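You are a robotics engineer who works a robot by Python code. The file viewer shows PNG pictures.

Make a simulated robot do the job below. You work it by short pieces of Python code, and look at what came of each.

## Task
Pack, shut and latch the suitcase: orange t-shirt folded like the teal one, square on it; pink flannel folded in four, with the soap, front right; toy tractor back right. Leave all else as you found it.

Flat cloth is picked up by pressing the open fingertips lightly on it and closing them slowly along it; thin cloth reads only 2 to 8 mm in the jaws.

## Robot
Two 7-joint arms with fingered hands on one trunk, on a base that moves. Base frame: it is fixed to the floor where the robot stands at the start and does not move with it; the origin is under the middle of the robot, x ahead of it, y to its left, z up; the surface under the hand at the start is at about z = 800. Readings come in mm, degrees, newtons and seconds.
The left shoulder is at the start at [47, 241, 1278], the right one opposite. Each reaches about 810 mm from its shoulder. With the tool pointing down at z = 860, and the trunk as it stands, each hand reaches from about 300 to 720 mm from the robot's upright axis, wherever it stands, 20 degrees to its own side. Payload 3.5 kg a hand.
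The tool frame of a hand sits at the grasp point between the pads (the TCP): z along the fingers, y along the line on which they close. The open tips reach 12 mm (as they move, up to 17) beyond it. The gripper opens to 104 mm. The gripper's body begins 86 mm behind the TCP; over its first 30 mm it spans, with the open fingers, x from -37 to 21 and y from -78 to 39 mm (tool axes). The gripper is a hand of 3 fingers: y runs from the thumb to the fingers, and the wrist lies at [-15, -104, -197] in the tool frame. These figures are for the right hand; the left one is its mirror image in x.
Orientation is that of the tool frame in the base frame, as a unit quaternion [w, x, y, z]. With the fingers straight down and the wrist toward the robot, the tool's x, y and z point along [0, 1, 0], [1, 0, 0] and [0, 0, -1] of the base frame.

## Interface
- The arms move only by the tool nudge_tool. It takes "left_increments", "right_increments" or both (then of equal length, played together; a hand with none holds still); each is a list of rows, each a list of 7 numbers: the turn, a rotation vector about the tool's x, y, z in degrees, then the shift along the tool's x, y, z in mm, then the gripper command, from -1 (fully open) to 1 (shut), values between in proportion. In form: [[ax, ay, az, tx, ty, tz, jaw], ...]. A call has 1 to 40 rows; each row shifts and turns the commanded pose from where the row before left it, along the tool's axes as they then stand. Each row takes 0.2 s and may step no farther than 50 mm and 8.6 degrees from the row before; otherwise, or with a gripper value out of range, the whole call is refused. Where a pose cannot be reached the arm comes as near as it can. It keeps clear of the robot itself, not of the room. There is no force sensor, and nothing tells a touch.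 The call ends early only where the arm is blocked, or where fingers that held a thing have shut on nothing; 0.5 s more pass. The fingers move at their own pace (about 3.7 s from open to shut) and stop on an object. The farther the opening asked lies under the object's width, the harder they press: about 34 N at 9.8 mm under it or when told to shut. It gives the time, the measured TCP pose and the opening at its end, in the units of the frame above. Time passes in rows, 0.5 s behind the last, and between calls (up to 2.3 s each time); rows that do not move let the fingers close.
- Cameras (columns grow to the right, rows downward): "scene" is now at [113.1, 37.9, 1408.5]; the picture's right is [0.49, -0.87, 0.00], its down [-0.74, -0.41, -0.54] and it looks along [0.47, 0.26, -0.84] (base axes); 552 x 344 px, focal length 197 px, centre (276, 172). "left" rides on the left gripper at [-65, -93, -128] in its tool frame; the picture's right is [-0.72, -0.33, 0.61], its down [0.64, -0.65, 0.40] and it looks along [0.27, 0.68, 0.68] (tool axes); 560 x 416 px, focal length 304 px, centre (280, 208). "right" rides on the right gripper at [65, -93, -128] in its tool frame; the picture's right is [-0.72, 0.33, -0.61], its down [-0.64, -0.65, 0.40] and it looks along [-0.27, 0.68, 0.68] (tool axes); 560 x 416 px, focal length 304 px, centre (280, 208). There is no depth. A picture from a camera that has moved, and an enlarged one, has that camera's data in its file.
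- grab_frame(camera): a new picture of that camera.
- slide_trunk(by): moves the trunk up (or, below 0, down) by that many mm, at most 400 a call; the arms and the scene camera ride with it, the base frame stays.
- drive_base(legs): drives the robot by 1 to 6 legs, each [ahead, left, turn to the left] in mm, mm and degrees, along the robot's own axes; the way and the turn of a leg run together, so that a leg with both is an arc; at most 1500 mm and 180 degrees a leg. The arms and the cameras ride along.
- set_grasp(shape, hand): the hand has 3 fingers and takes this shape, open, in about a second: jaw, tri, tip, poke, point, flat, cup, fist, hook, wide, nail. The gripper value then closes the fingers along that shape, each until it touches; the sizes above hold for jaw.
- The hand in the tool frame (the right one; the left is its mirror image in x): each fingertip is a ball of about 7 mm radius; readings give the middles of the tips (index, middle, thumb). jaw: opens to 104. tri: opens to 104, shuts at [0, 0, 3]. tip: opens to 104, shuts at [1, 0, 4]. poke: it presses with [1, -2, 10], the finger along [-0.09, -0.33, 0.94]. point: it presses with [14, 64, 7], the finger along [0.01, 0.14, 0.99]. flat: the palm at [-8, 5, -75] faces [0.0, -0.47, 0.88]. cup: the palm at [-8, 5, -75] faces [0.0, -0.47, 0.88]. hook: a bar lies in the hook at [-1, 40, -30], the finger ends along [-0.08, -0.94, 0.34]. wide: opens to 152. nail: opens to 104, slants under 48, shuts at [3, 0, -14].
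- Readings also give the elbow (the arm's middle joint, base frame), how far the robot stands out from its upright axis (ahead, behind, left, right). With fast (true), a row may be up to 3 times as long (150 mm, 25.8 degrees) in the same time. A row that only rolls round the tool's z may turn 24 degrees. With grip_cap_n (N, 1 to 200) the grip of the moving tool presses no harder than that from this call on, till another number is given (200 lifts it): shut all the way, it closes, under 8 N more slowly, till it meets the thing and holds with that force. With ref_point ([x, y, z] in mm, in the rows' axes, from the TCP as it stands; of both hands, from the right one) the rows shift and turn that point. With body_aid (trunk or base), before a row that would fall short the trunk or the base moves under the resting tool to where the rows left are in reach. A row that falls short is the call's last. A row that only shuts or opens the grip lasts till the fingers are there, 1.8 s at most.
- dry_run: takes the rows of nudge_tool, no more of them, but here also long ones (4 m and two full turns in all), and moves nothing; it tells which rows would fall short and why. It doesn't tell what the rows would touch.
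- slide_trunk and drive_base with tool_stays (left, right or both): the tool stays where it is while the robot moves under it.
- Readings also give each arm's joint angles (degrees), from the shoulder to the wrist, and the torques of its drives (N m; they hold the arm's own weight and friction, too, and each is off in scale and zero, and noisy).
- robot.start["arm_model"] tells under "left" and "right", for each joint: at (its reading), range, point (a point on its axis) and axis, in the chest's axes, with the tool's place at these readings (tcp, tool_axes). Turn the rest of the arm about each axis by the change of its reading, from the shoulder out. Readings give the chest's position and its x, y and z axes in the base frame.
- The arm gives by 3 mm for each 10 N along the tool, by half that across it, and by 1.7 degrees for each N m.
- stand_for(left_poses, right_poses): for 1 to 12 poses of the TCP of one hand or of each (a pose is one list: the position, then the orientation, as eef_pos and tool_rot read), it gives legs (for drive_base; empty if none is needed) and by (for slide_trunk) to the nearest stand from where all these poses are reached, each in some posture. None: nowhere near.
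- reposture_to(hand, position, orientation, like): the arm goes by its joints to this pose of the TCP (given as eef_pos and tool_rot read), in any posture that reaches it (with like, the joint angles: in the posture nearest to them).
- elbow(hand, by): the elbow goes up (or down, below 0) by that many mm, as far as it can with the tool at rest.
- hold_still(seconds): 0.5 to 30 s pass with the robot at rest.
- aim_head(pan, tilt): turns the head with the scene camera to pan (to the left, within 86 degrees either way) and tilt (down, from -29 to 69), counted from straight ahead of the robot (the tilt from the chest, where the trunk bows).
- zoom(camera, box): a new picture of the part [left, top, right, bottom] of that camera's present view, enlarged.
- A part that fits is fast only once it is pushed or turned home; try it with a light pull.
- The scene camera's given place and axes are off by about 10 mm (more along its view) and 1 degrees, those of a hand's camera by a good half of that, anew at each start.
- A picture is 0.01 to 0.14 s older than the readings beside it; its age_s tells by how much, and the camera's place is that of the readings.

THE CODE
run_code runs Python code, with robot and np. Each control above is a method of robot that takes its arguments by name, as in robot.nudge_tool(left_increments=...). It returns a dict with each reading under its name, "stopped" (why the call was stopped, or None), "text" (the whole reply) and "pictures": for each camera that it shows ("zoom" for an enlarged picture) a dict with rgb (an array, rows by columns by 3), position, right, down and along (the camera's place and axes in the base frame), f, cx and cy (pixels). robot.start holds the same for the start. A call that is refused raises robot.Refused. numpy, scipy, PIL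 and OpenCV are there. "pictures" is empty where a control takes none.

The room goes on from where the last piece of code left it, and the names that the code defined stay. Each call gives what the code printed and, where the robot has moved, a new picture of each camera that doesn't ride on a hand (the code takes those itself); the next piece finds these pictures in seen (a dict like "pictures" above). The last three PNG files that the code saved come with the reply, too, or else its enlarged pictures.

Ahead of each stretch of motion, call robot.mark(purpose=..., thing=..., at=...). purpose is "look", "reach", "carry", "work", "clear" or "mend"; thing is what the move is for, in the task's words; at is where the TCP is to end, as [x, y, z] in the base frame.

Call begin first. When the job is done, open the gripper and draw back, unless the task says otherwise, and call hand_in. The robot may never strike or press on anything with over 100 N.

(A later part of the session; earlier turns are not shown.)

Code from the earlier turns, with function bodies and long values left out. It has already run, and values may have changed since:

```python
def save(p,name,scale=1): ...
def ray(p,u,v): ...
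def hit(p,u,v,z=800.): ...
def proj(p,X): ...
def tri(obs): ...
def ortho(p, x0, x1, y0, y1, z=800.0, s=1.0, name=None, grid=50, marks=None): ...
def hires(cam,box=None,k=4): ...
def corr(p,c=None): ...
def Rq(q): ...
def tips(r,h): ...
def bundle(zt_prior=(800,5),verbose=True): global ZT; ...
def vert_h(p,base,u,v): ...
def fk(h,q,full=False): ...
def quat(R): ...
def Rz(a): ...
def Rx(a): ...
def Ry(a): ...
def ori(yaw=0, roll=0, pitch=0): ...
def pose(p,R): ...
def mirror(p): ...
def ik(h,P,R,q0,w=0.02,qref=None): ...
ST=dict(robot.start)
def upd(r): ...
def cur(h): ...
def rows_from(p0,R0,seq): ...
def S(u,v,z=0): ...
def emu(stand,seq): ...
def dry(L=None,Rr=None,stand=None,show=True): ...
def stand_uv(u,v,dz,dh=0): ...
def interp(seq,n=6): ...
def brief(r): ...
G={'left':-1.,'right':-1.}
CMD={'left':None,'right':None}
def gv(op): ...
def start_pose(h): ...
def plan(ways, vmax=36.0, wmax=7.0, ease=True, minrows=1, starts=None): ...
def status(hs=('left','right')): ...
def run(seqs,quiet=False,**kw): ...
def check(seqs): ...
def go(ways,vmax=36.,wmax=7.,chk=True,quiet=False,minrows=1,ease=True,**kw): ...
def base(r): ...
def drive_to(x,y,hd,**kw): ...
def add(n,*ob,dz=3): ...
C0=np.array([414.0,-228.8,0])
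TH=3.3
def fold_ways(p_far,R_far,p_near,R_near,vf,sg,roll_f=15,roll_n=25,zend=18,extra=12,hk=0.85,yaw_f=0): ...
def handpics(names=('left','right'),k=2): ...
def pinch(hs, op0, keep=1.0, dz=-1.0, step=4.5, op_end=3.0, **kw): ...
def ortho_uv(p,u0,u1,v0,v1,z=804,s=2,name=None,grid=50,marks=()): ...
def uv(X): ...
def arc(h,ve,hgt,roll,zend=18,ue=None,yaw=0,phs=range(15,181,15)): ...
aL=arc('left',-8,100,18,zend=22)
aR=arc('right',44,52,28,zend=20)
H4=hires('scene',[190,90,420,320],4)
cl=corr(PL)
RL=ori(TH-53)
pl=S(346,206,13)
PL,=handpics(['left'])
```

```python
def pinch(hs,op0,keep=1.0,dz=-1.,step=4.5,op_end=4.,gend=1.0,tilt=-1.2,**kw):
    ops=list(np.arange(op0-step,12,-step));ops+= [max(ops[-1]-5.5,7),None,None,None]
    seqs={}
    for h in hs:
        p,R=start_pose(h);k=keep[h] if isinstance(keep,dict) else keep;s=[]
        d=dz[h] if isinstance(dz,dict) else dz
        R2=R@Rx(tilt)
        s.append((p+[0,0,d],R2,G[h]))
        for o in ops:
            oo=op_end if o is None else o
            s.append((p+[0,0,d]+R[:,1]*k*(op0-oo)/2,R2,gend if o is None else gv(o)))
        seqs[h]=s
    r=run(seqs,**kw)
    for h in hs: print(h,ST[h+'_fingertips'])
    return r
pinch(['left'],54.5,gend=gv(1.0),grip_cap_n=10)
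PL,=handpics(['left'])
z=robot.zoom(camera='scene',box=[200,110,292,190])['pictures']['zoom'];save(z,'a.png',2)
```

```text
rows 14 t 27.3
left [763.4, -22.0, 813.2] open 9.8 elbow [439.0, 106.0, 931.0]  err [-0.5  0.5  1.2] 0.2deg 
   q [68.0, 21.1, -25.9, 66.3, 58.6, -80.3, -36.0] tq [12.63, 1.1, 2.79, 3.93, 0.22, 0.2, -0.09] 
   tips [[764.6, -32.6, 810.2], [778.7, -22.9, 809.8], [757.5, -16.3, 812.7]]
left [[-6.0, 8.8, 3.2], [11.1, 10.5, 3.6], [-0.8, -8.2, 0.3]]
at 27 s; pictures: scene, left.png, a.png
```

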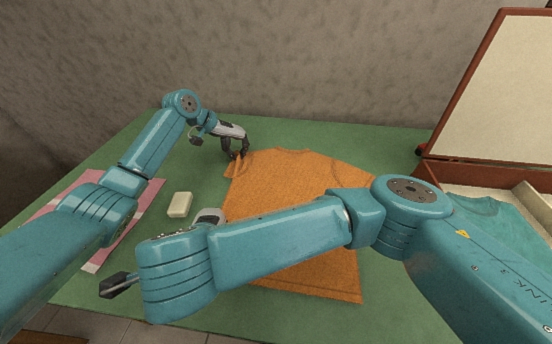

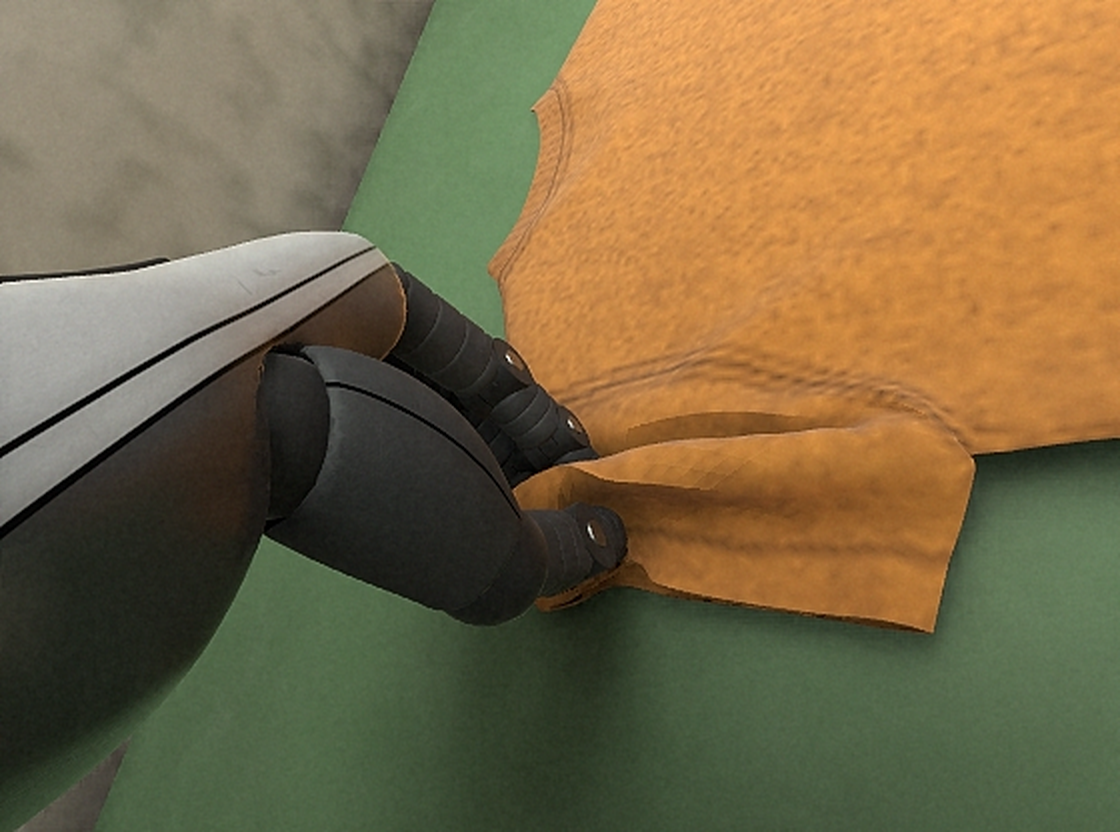

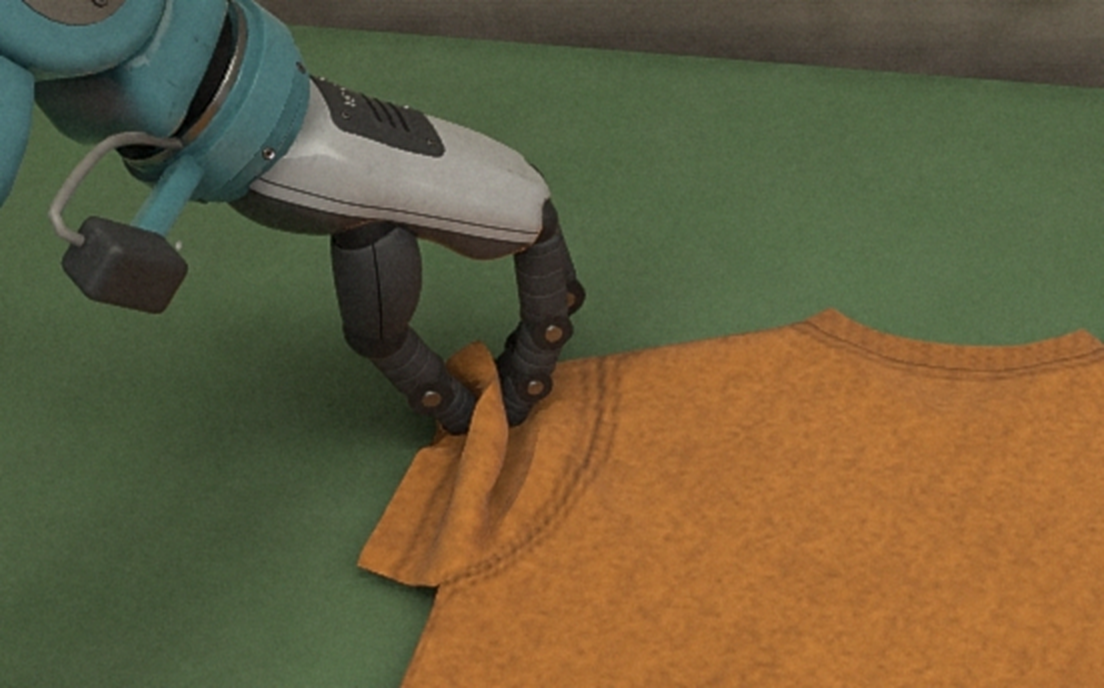

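```python
def arc(h,ve,hgt,roll,zend=18,ue=None,yaw=0,phs=range(15,181,15)):
    p,R=start_pose(h);u,v=uv(p);z0=p[2]-800;w=[]
    if ue is None: ue=u
    for ph in np.radians(list(phs)):
        t=(1-np.cos(ph))/2
        w.append((S(u+(ue-u)*t,v+(ve-v)*t,z0+(zend-z0)*t+hgt*np.sin(ph)),Rz(TH)@Rx(roll*ph/np.pi)@Rz(-TH+yaw*ph/np.pi)@R,None))
    return w
print(uv(cur('left')[0]))
aL=arc('left',22,72,25,zend=28,yaw=0)
aR2=[(p,R,None) for p,R,g in aR]
pc,Rc=start_pose('right')
aR2[0]=(pc,Rc,None);aR2[1]=(pc,Rc,None)
aR2[-1]=(aR2[-1][0]+[0,0,5],aR2[-1][1],None)
robot.mark(purpose='work',thing='orange t-shirt',at=[float(x) for x in aL[-1][0]])
go({'left':aL,'right':aR2},vmax=16)
PL,PR=handpics()
H4=hires('scene',[190,90,420,320],4);save(H4,'h.png')
```

```text
[360.7248715  186.34421666]
dry: every row is in reach
rows 17 t 31.2
left [773.3, -185.2, 828.1] open 9.2 elbow [491.0, -27.0, 1007.0]  err [-0.   0.8  0.1] 0.4deg 
   q [87.1, -2.8, -57.4, 48.2, 44.8, -80.6, -15.4] tq [14.87, -1.89, 3.86, 3.38, -0.12, 0.37, -0.11] 
   tips [[774.4, -193.6, 820.9], [787.7, -184.2, 824.7], [767.4, -179.9, 830.2]]
right [465.5, -181.8, 825.0] open 0.0 elbow [497.0, -560.0, 973.0]  err [-0.3 -0.1  0. ] 0.5deg 
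   q [83.3, 22.7, -98.3, 140.9, 17.3, -85.5, 117.4] tq [12.65, -0.12, 5.46, 1.33, -0.43, -0.04, -0.03] 
   tips [[471.0, -173.1, 825.0], [474.4, -192.2, 815.7], [464.4, -182.9, 823.1]]
at 31 s; pictures: scene, left.png, right.png, h.png
```

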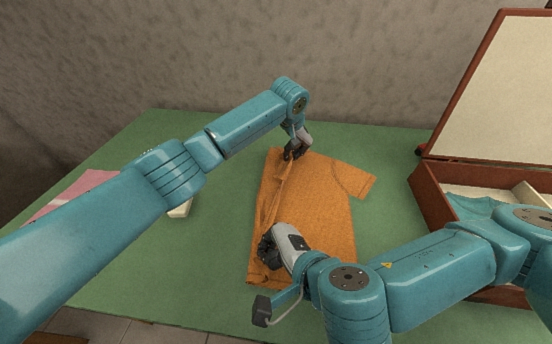

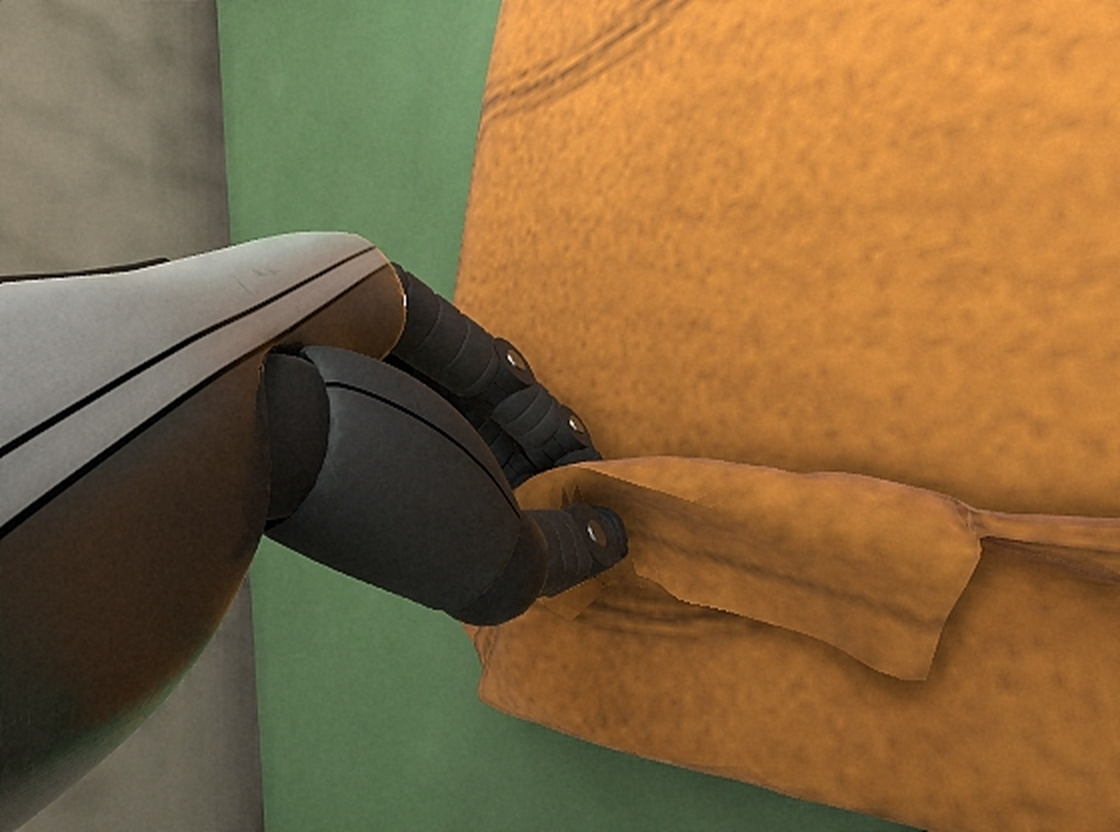

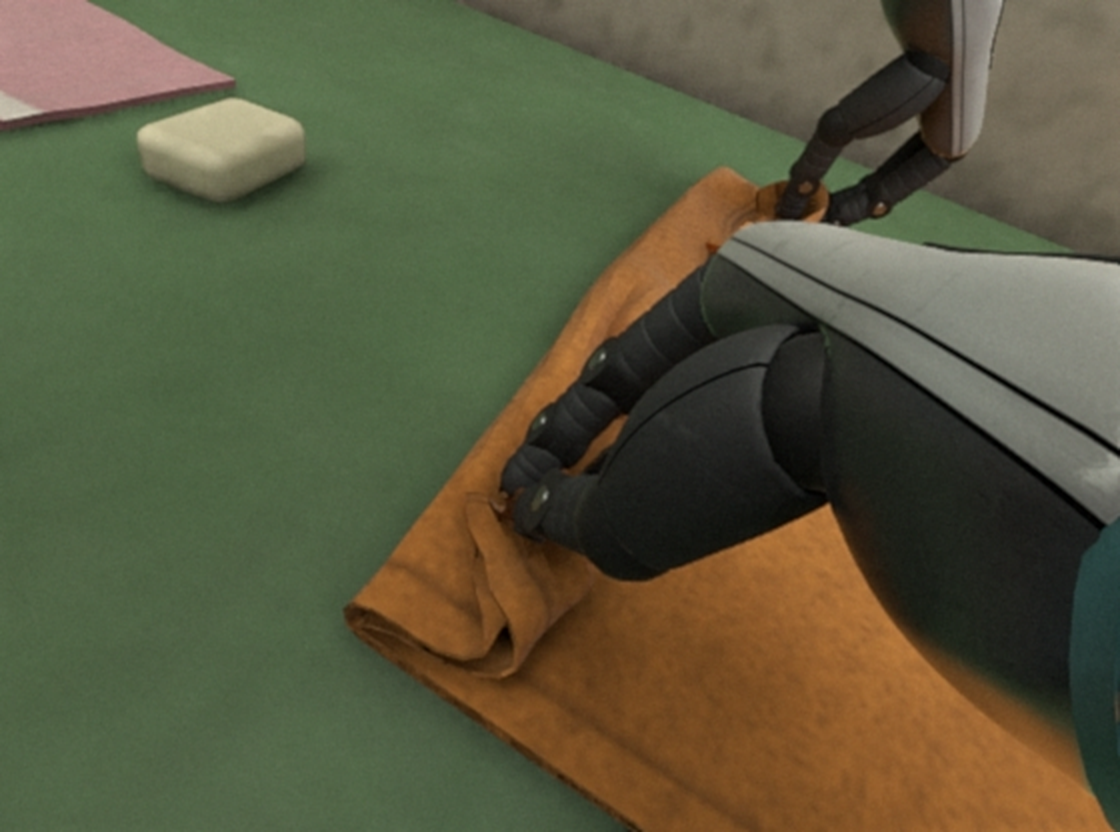

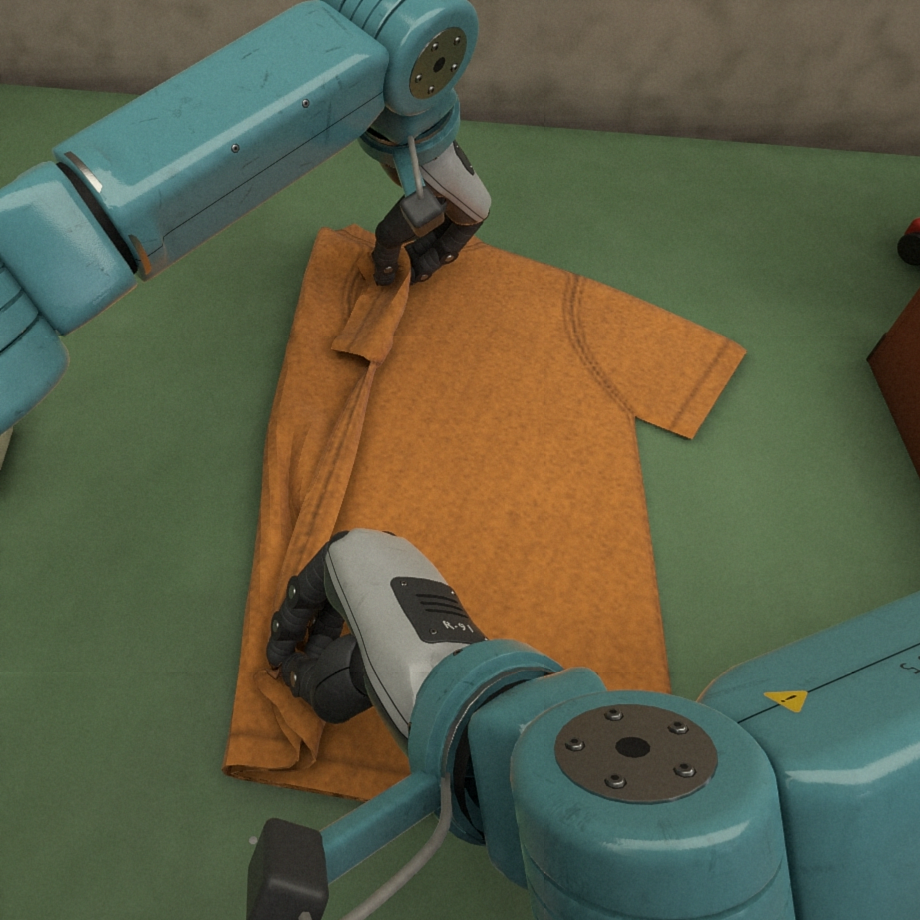

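```python
ortho_uv(H4,-40,480,-300,200,z=808,name='o0.png',marks=[uv(cur('left')[0]),uv(cur('right')[0])])
print(ST['right_fingertips'])
Rz_=hires('right',[150,200,330,360],4);save(Rz_,'a.png')
```

```text
[[6.2, 7.2, 3.9], [-15.2, 5.7, 3.1], [-1.6, -1.5, 1.2]]
at 31 s; pictures: o0.png, a.png
```

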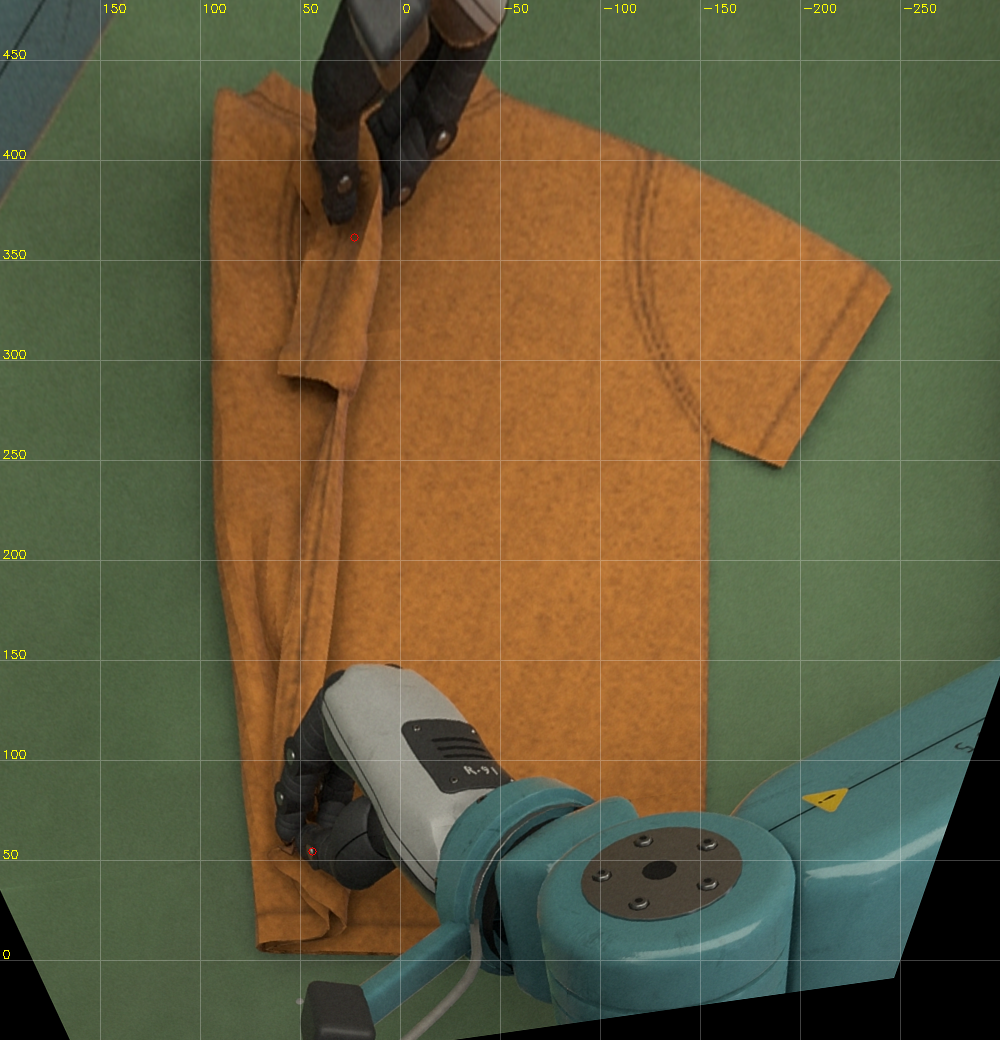

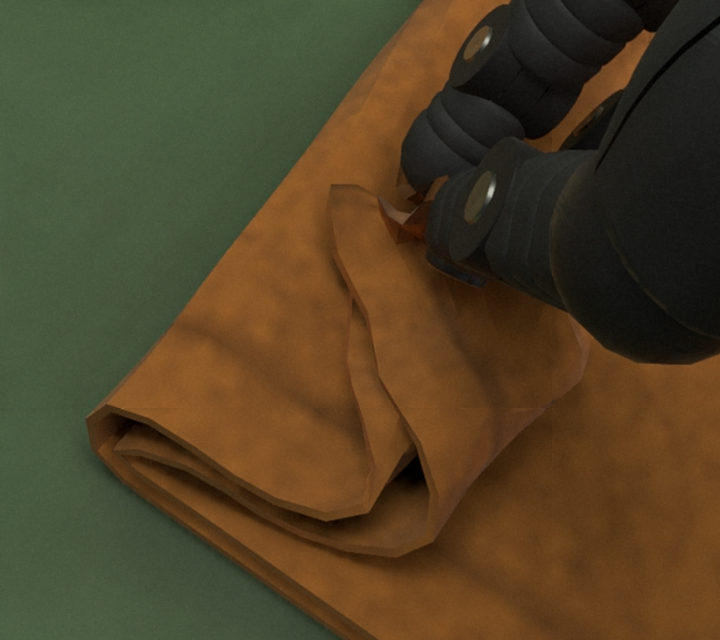

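```python
pc,Rc=start_pose('right')
def rollR(R,a): return Rz(TH)@Rx(a)@Rz(-TH)@R
robot.mark(purpose='mend',thing='orange t-shirt',at=[float(x) for x in S(52,125,70)])
go({'right':[(S(54,70,52),rollR(Rc,4),None),(S(52,100,68),rollR(Rc,8),None),(S(50,128,68),rollR(Rc,10),None)]},vmax=12)
print(ST['right_fingertips'])
PR,=handpics(['right'])
H4=hires('scene',[190,90,420,320],4);save(H4,'h.png')
ortho_uv(H4,-40,480,-300,200,z=808,name='o0.png',marks=[uv(cur('left')[0]),uv(cur('right')[0])]);
```

```text
dry: right hand would fall short: row 9, 10 (row 9: the arm would meet the robot's body; short by 9.0 mm and 1.0 degrees; the last pose is in reach with the trunk moved by 50.0 mm
NOT RUN
[[6.2, 7.2, 3.9], [-15.2, 5.7, 3.1], [-1.6, -1.5, 1.2]]
at 31 s; pictures: scene, right.png, h.png, o0.png
```

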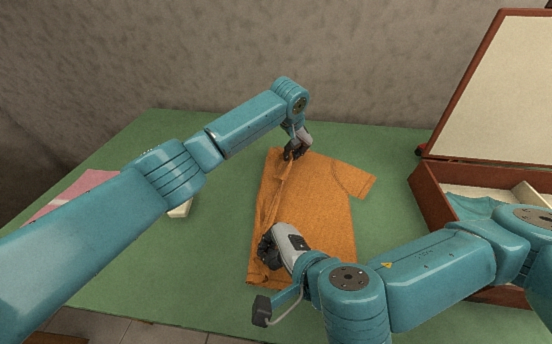

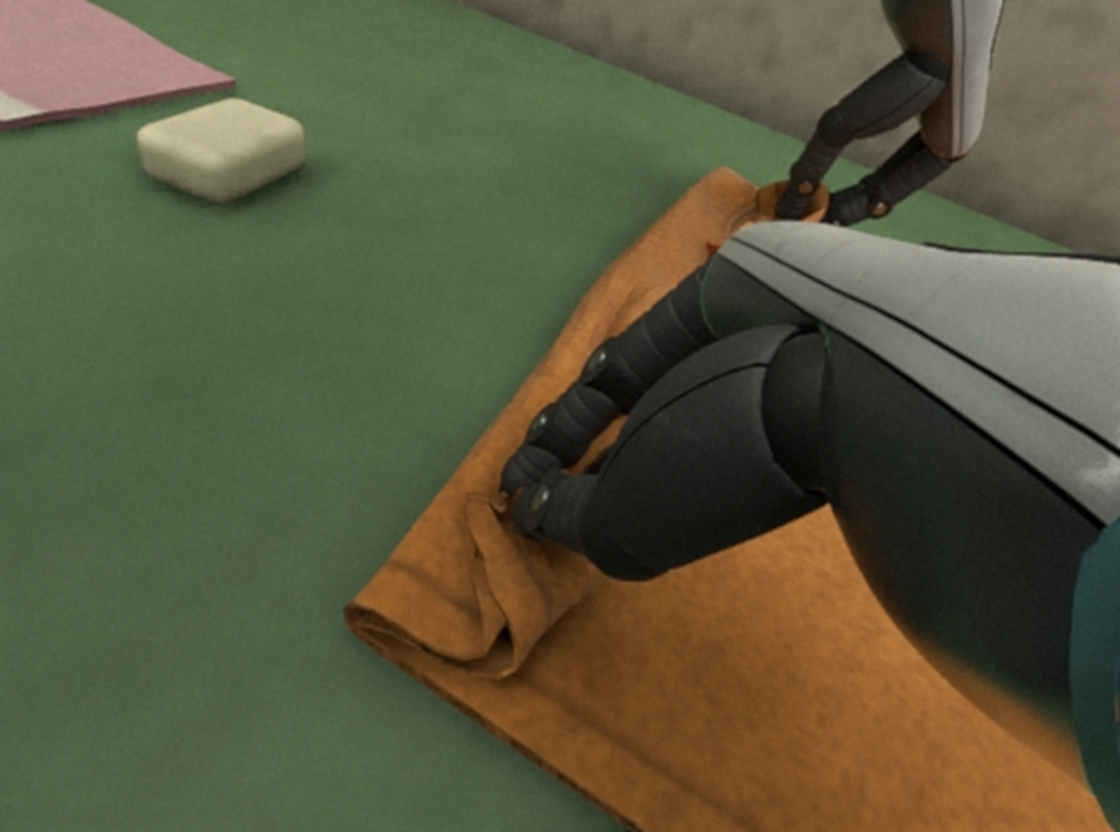

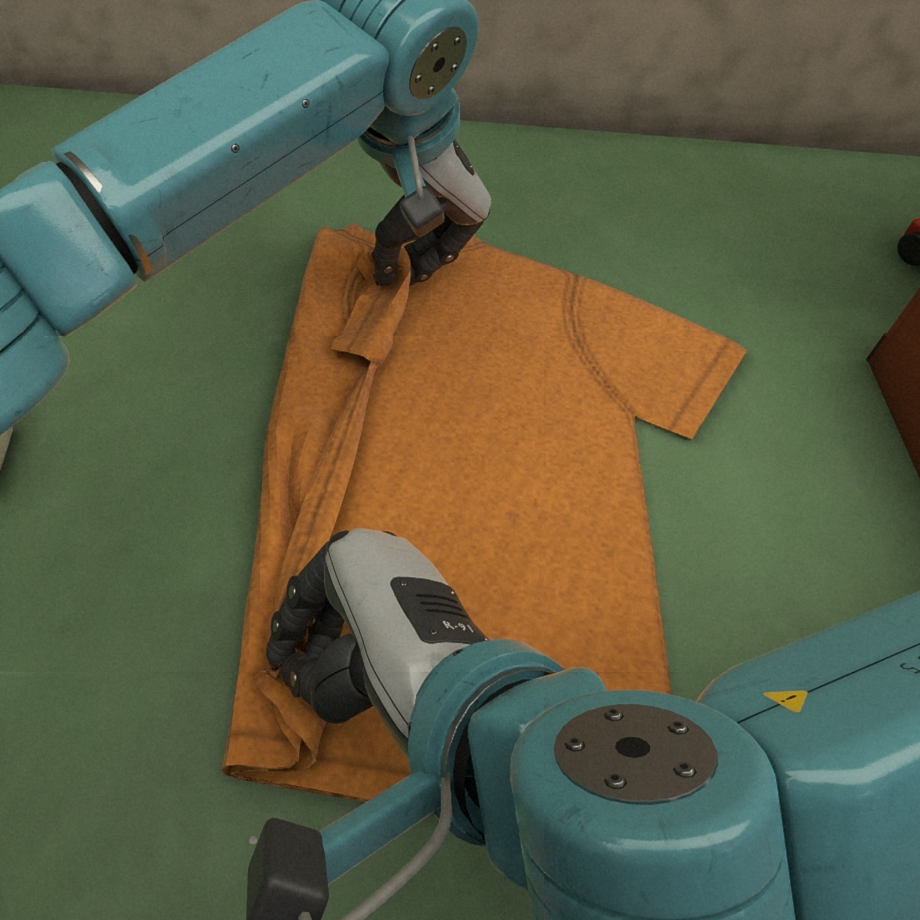

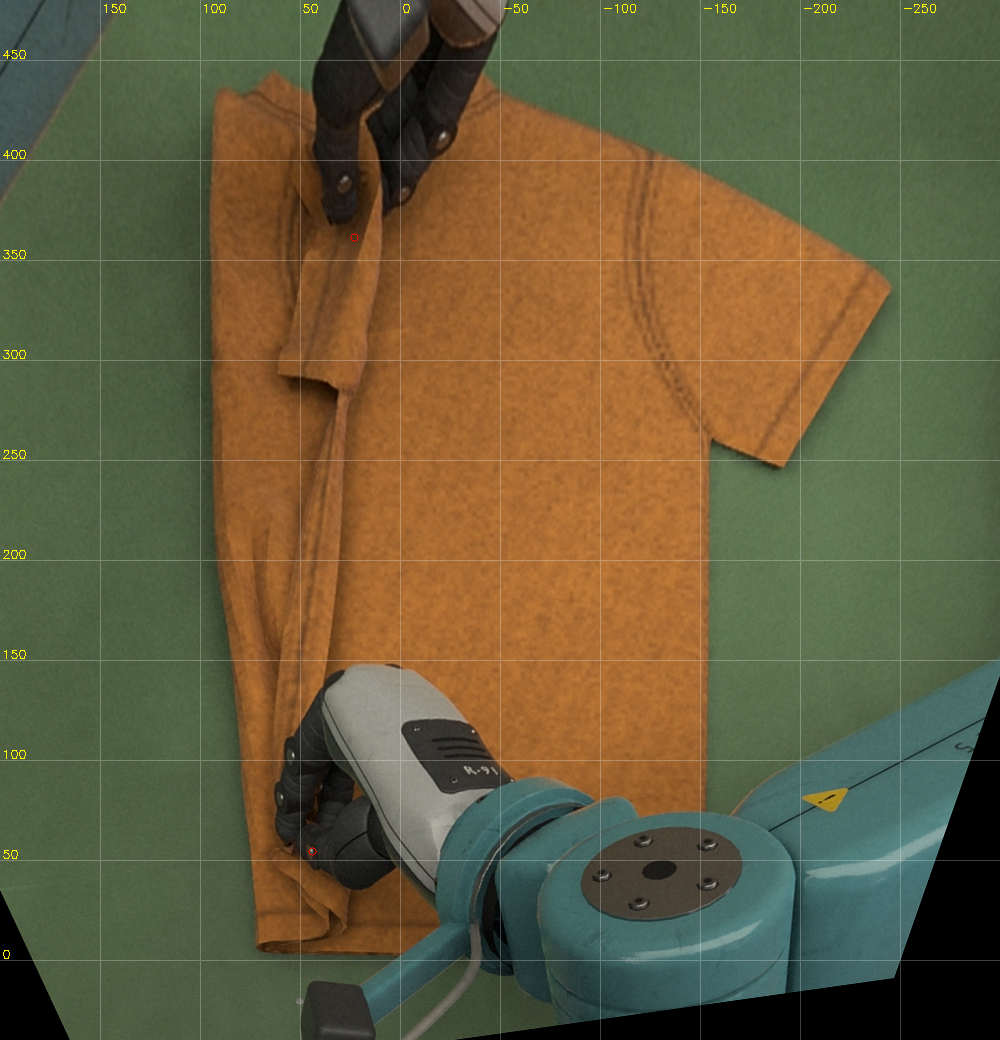

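```python
for rl,yw in((10,15),(5,15),(0,10),(0,0),(-5,0)):
    w={'right':[(S(54,70,52),rollR(Rz(yw*.4)@Rc,rl*.4),None),(S(54,100,68),rollR(Rz(yw*.8)@Rc,rl*.8),None),(S(54,128,68),rollR(Rz(yw)@Rc,rl),None)]}
    sq=plan(w,vmax=12)
    if check(sq): print(rl,yw);run(sq);break
print(ST['right_fingertips'])
PR,=handpics(['right'])
H4=hires('scene',[190,90,420,320],4)
ortho_uv(H4,-40,480,-300,200,z=808,name='o0.png',marks=[uv(cur('left')[0]),uv(cur('right')[0])]);
```

```text
dry: every row is in reach
10 15
rows 10 t 33.5
right [461.0, -97.9, 868.2] open 0.0 elbow [508.0, -530.0, 980.0]  err [0.5 0.  0.2] 0.3deg 
   q [85.2, 17.0, -92.7, 131.6, 20.8, -66.1, 110.1] tq [13.44, -0.85, 6.54, 1.69, -0.52, 0.54, -0.01] 
   tips [[463.2, -89.0, 869.8], [472.1, -104.0, 857.6], [460.2, -98.9, 866.1]]
[[6.1, 6.0, 3.7], [-15.2, 5.7, 3.1], [-1.6, -1.5, 1.2]]
at 34 s; pictures: scene, right.png, o0.png
```

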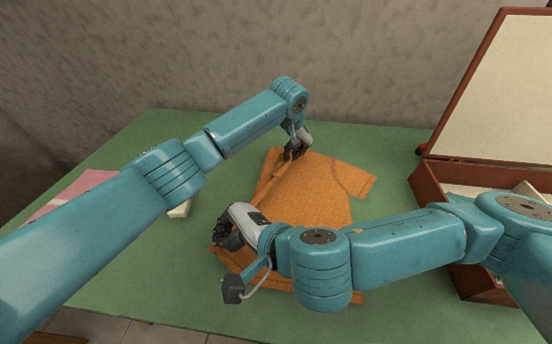

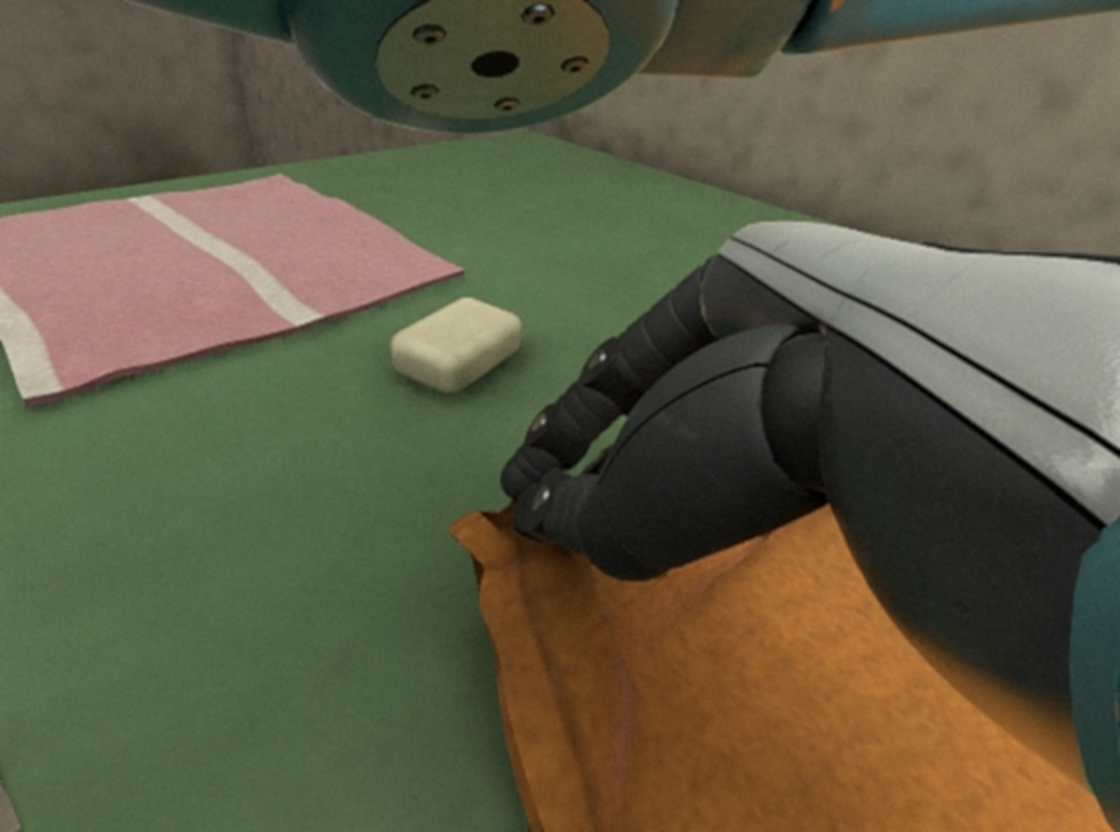

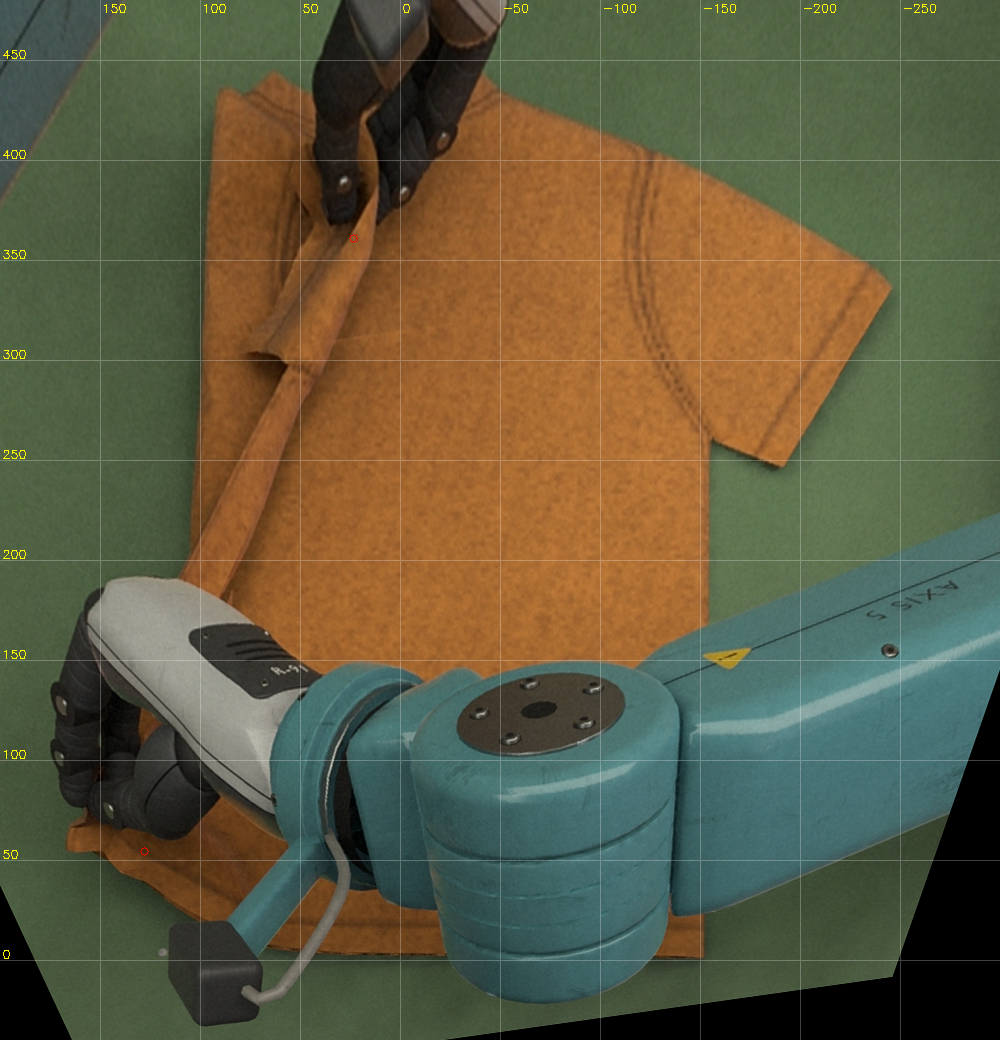

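```python
pc,Rc=start_pose('right')
for rl,yw in((35,0),(28,0),(28,8),(20,0),(12,0),(0,0)):
    w={'right':[(S(54,104,80),rollR(Rz(yw*.4)@Rc,rl*.3),None),(S(54,80,74),rollR(Rz(yw*.8)@Rc,rl*.7),None),(S(54,58,54),rollR(Rz(yw)@Rc,rl),None)]}
    sq=plan(w,vmax=12,wmax=5)
    if check(sq): print(rl,yw);run(sq);break
print(ST['right_fingertips'])
PR,=handpics(['right'])
H4=hires('scene',[190,90,420,320],4);save(H4,'h.png')
ortho_uv(H4,-40,480,-300,200,z=808,name='o0.png',marks=[uv(cur('left')[0]),uv(cur('right')[0])]);
```

```text
dry: every row is in reach
35 0
STOPPED stopped in row 6 (right hand): the arm was blocked; the commanded pose is now the measured one
time_s: 35.2
left_eef_pos: [773.2, -184.5, 827.9]
left_tool_rot: [-0.196, 0.919, 0.337, 0.065]
left_opening: 9.2
left_shape: jaw
left_fingertips: [[-5.9, 8.0, 2.6], [10.7, 9.7, 3.3], [-0.8, -8.2, 0.3]]
left_joint angles: [87.2, -2.6, -57.3, 48.7, 44.8, -80.9, -15.2]
left_joint torques: [15.44, -2.0, 3.63, 3.61, -0.09, 0.41, -0.07]
left_elbow: [492.0, -26.0, 1005.0]
right_eef_pos: [463.8, -128.8, 881.4]
right_tool_rot: [-0.295, 0.448, 0.778, 0.326]
right_opening: 0.0
right_shape: jaw
right_fingertips: [[6.1, 6.0, 3.7], [-15.2, 5.7, 3.1], [-1.6, -1.5, 1.2]]
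right_joint angles: [74.0, 31.1, -90.1
rows 10 t 35.2
right [463.8, -128.8, 881.4] open 0.0 elbow [467.0, -603.0, 941.0]  
   q [74.0, 31.1, -90.1, 137.1, 5.1, -50.1, 113.6] tq [8.88, -0.01, 5.51, 2.33, -0.49, 0.44, 0.04] 
   tips [[465.9, -120.5, 885.2], [474.8, -131.9, 869.5], [462.9, -129.3, 879.1]]
[[6.1, 6.0, 3.7], [-15.2, 5.7, 3.1], [-1.6, -1.5, 1.2]]
at 35 s; pictures: scene, right.png, h.png, o0.png
```

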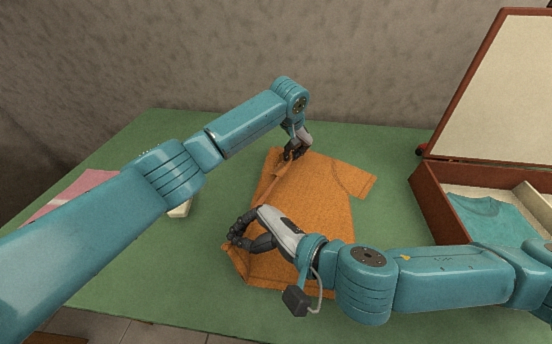

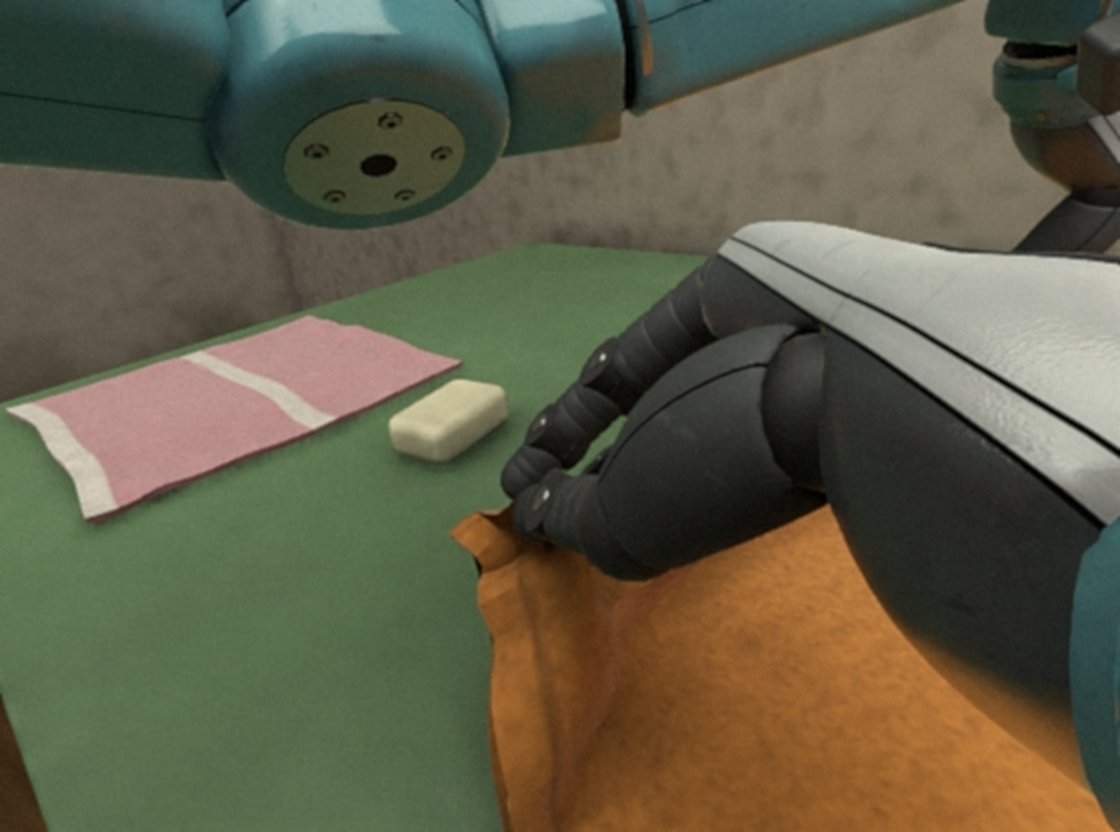

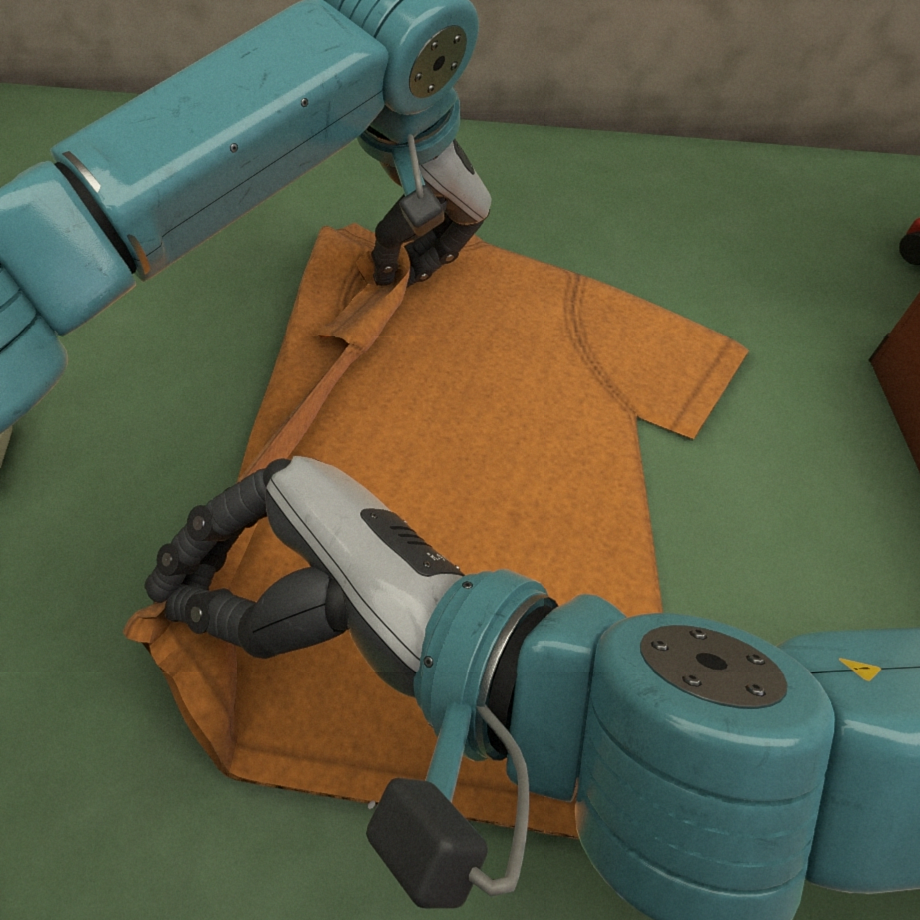

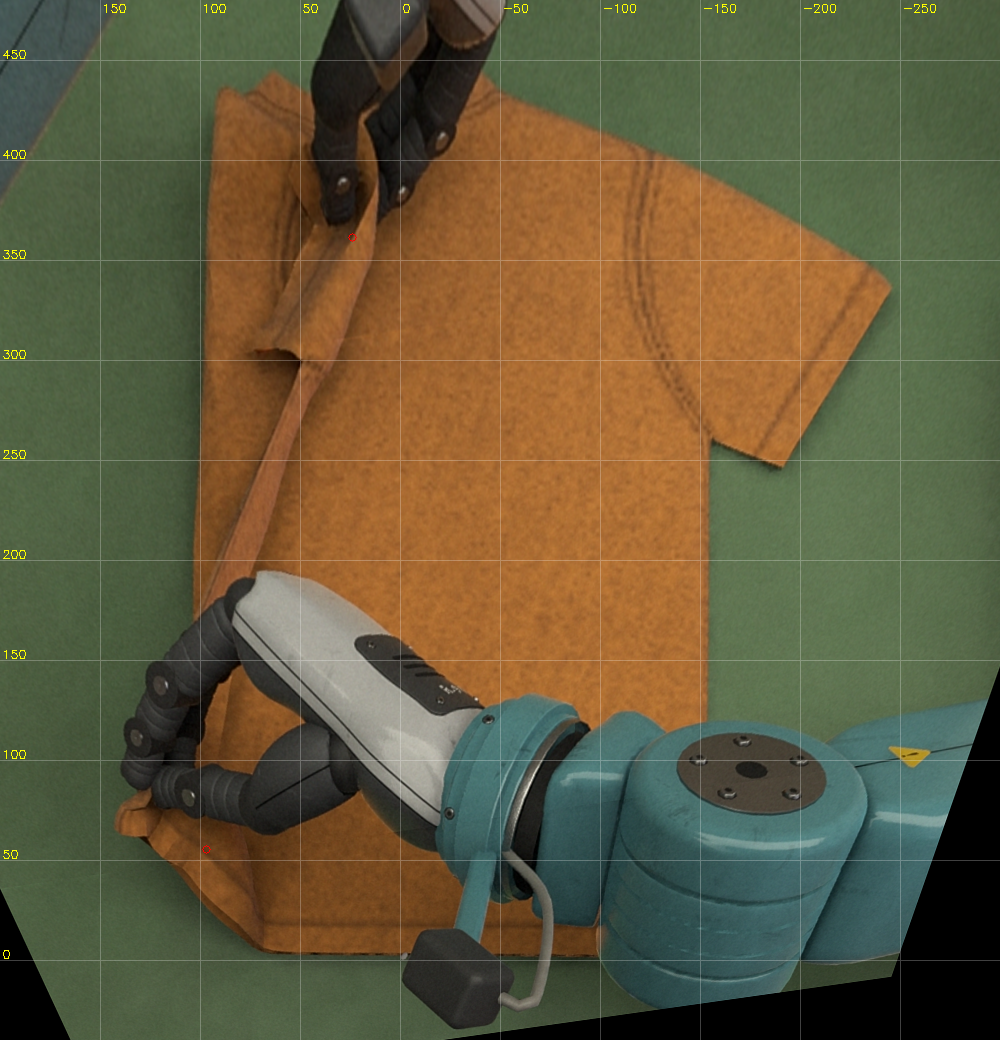

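```python
def chest(): return np.array(ST['chest position'],float),np.array(ST['chest axes'],float).T
def predict(h,seq,q0=None,ch=None):
    c,Rc=chest() if ch is None else ch
    q=np.array(ST[h+'_joint angles'] if q0 is None else q0,float);out=[]
    for p,R,g in seq:
        q,e,a=ik(h,Rc.T@(np.asarray(p)-c),Rc.T@R,q,w=0.05)
        P,RR,pts,ax=fk(h,q,True)
        out.append((q,c+Rc@pts[3],c+Rc@pts[5],e,a))
    return out
o=predict('right',sq['right'][:6],q0=[85.2, 17.0, -92.7, 131.6, 20.8, -66.1, 110.1])
for x in o: print(x[0].round(),x[1].round(),x[2].round(),round(x[3],1))
robot.mark(purpose='mend',thing='orange t-shirt',at=[float(x) for x in cur('right')[0]])
r=upd(robot.elbow(hand='right',by=90));print(r['stopped']);status(['right'])
H4=hires('scene',[380,100,552,320],4);save(H4,'h.png')
c4=corr(H4)
```

```text
[ 84.  19. -93. 133.  19. -65. 110.] [ 505. -539.  977.] [ 405. -278.  997.] 0.0
[ 83.  22. -92. 135.  16. -62. 111.] [ 498. -555.  971.] [ 406. -292.  993.] 0.0
[ 80.  26. -92. 136.  12. -57. 112.] [ 487. -577.  960.] [ 407. -310.  983.] 0.0
[ 75.  30. -91. 137.   6. -52. 114.] [ 472. -597.  946.] [ 408. -326.  968.] 0.0
[ 71.  34. -90. 137.  -0. -46. 116.] [ 454. -615.  931.] [ 409. -340.  951.] 0.0
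[ 65.  37. -88. 136.  -7. -39. 118.] [ 434. -630.  916.] [ 410. -352.  932.] 0.0
None
right [463.6, -129.4, 881.2] open 0.0 elbow [505.0, -585.0, 1027.0]  
   q [95.5, 27.7, -110.3, 137.0, -5.8, -50.3, 140.2] tq [13.47, -0.98, 6.12, 1.48, -0.57, 0.23, -0.01] 
   tips [[465.8, -121.1, 885.0], [474.6, -132.5, 869.3], [462.7, -129.9, 878.9]]
at 37 s; pictures: scene, h.png
```

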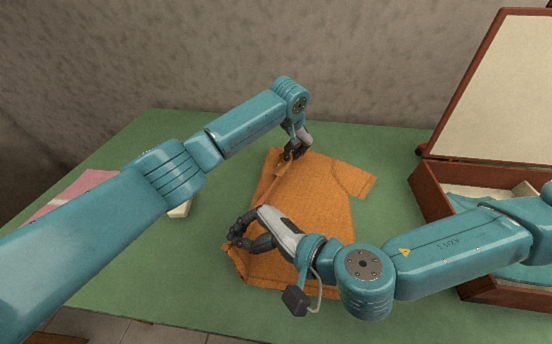

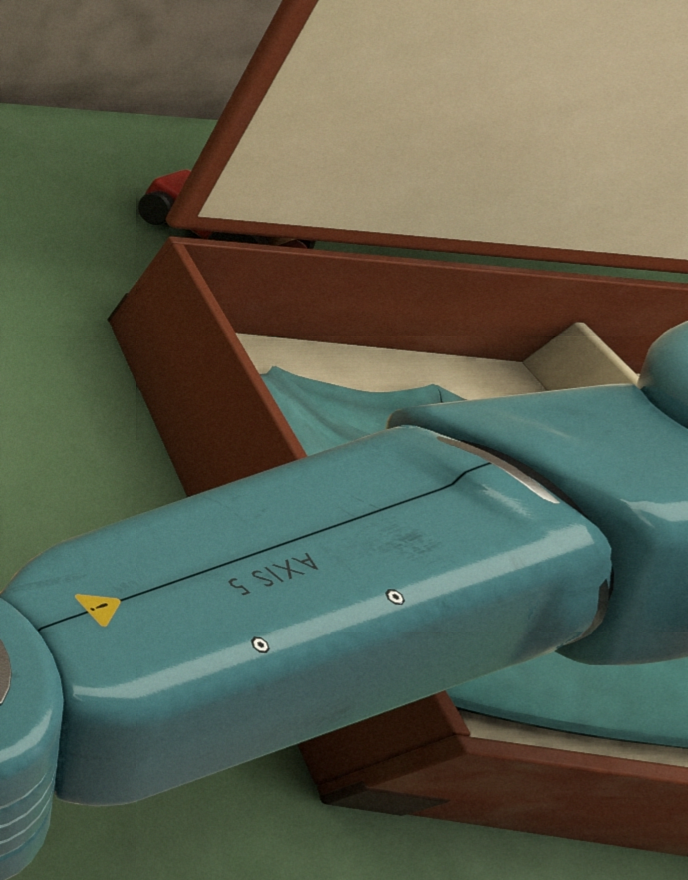

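```python
for n,(u,v,z) in dict(BLbot=(108,321,801),BLtop=(170,237,884),FLbot=(320,802,801),FLtop=(467,735,884)).items(): print(n,hit(c4,u,v,z).round(1))
# obstacles as oriented boxes: (centre, R, half)
def obox(o,ang,lo,hi,Rextra=np.eye(3)):
    R=Rz(ang)@Rextra;lo=np.array(lo,float);hi=np.array(hi,float);return (np.array(o,float)+R@((lo+hi)/2),R,(hi-lo)/2)
OBST={'table':obox([300,450,0],2.9,[0,-1560,770],[720,0,801]),
      'case':obox([780,-548,800],3.0,[-312,-487,0],[0,0,84]),
      'lid':obox([783,-548,886],3.0,[-3,-487,0],[22,0,370],Ry(11)),
      'wall':obox([1040,450,0],2.9,[0,-3000,0],[100,1000,2500])}
def dbox(P,b):
    q=np.abs((P-b[0])@b[1])-b[2];return np.linalg.norm(np.maximum(q,0),axis=-1)+np.minimum(q.max(-1),0)
def clearance(h,seq,q0=None,ch=None,show=True):
    c,Rc=chest() if ch is None else ch
    o=predict(h,seq,q0,ch);best={}
    for i,(q,el,wr,e,a) in enumerate(o):
        P,RR,pts,ax=fk(h,q,True);W=c+pts@Rc.T;p,R,g=seq[i];sx=1 if h=='right' else -1
        parts={'upper':(np.linspace(W[1],W[3],8),62),'fore':(np.linspace(W[3],W[5],8),56),'wrist':(np.linspace(W[5],p+R@[-15*sx,-50,-135],4),48),'cam':((p+R@[65*sx,-93,-128])[None],30)}
        for pn,(X,r) in parts.items():
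            for on,b in OBST.items():
                d=dbox(X,b).min()-r
                if d<best.get(pn,(1e9,))[0]: best[pn]=(round(float(d)),on,i)
    if show: print(h,'clear',best,'end q',o[-1][0].round(),'elbow',o[-1][1].round(),'ikerr',round(max(x[3] for x in o),1))
    return min(v[0] for v in best.values())
def go(ways,vmax=36.,wmax=7.,chk=True,quiet=False,minrows=1,ease=True,margin=12,dryonly=False,**kw):
    sq=plan(ways,vmax,wmax,ease,minrows)
    if chk:
        ok=check(sq)
        for h in sq: ok=(clearance(h,sq[h])>=margin) and ok
        if dryonly: return ok
        if not ok: print('NOT RUN');return None
    return run(sq,quiet,**kw)
CMD['right']=None
pc,Rc=start_pose('right');pl,RL=start_pose('left')
print(uv(pc),pc[2],Rc[:,2].round(2),uv(pl))
w={'right':[(S(48,78,72),rollR(Rc,6),None),(S(44,60,48),rollR(Rc,10),None)],'left':[(S(354,23,27),RL,None),(S(349,25,25),RL,None)]}
go(w,vmax=10,wmax=4)
PR,=handpics(['right'])
H4=hires('scene',[190,90,420,320],4);save(H4,'h.png')
ortho_uv(H4,-40,480,-300,200,z=808,name='o0.png',marks=[uv(cur('left')[0]),uv(cur('right')[0])]);
```

```text
BLbot [ 777.8 -545.5  801. ]
BLtop [ 779.5 -547.5  884. ]
FLbot [ 468.3 -563.2  801. ]
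FLtop [ 476.2 -569.6  884. ]
[55.23961838 96.38000083] 881.2 [-0.17  0.77 -0.61] [361.19582933  22.        ]
dry: every row is in reach
right clear {'upper': (17, 'case', 6), 'fore': (10, 'case', 6), 'wrist': (35, 'table', 6), 'cam': (104, 'table', 6)} end q [  78.   40. -109.  135.  -34.  -39.  149.] elbow [ 451. -646.  960.] ikerr 0.0
left clear {'upper': (132, 'table', 6), 'fore': (138, 'table', 6), 'wrist': (119, 'table', 5), 'cam': (124, 'table', 6)} end q [ 85.  -0. -58.  55.  44. -83. -13.] elbow [489. -14. 995.] ikerr 0.0
NOT RUN
at 37 s; pictures: scene, right.png, h.png, o0.png
```

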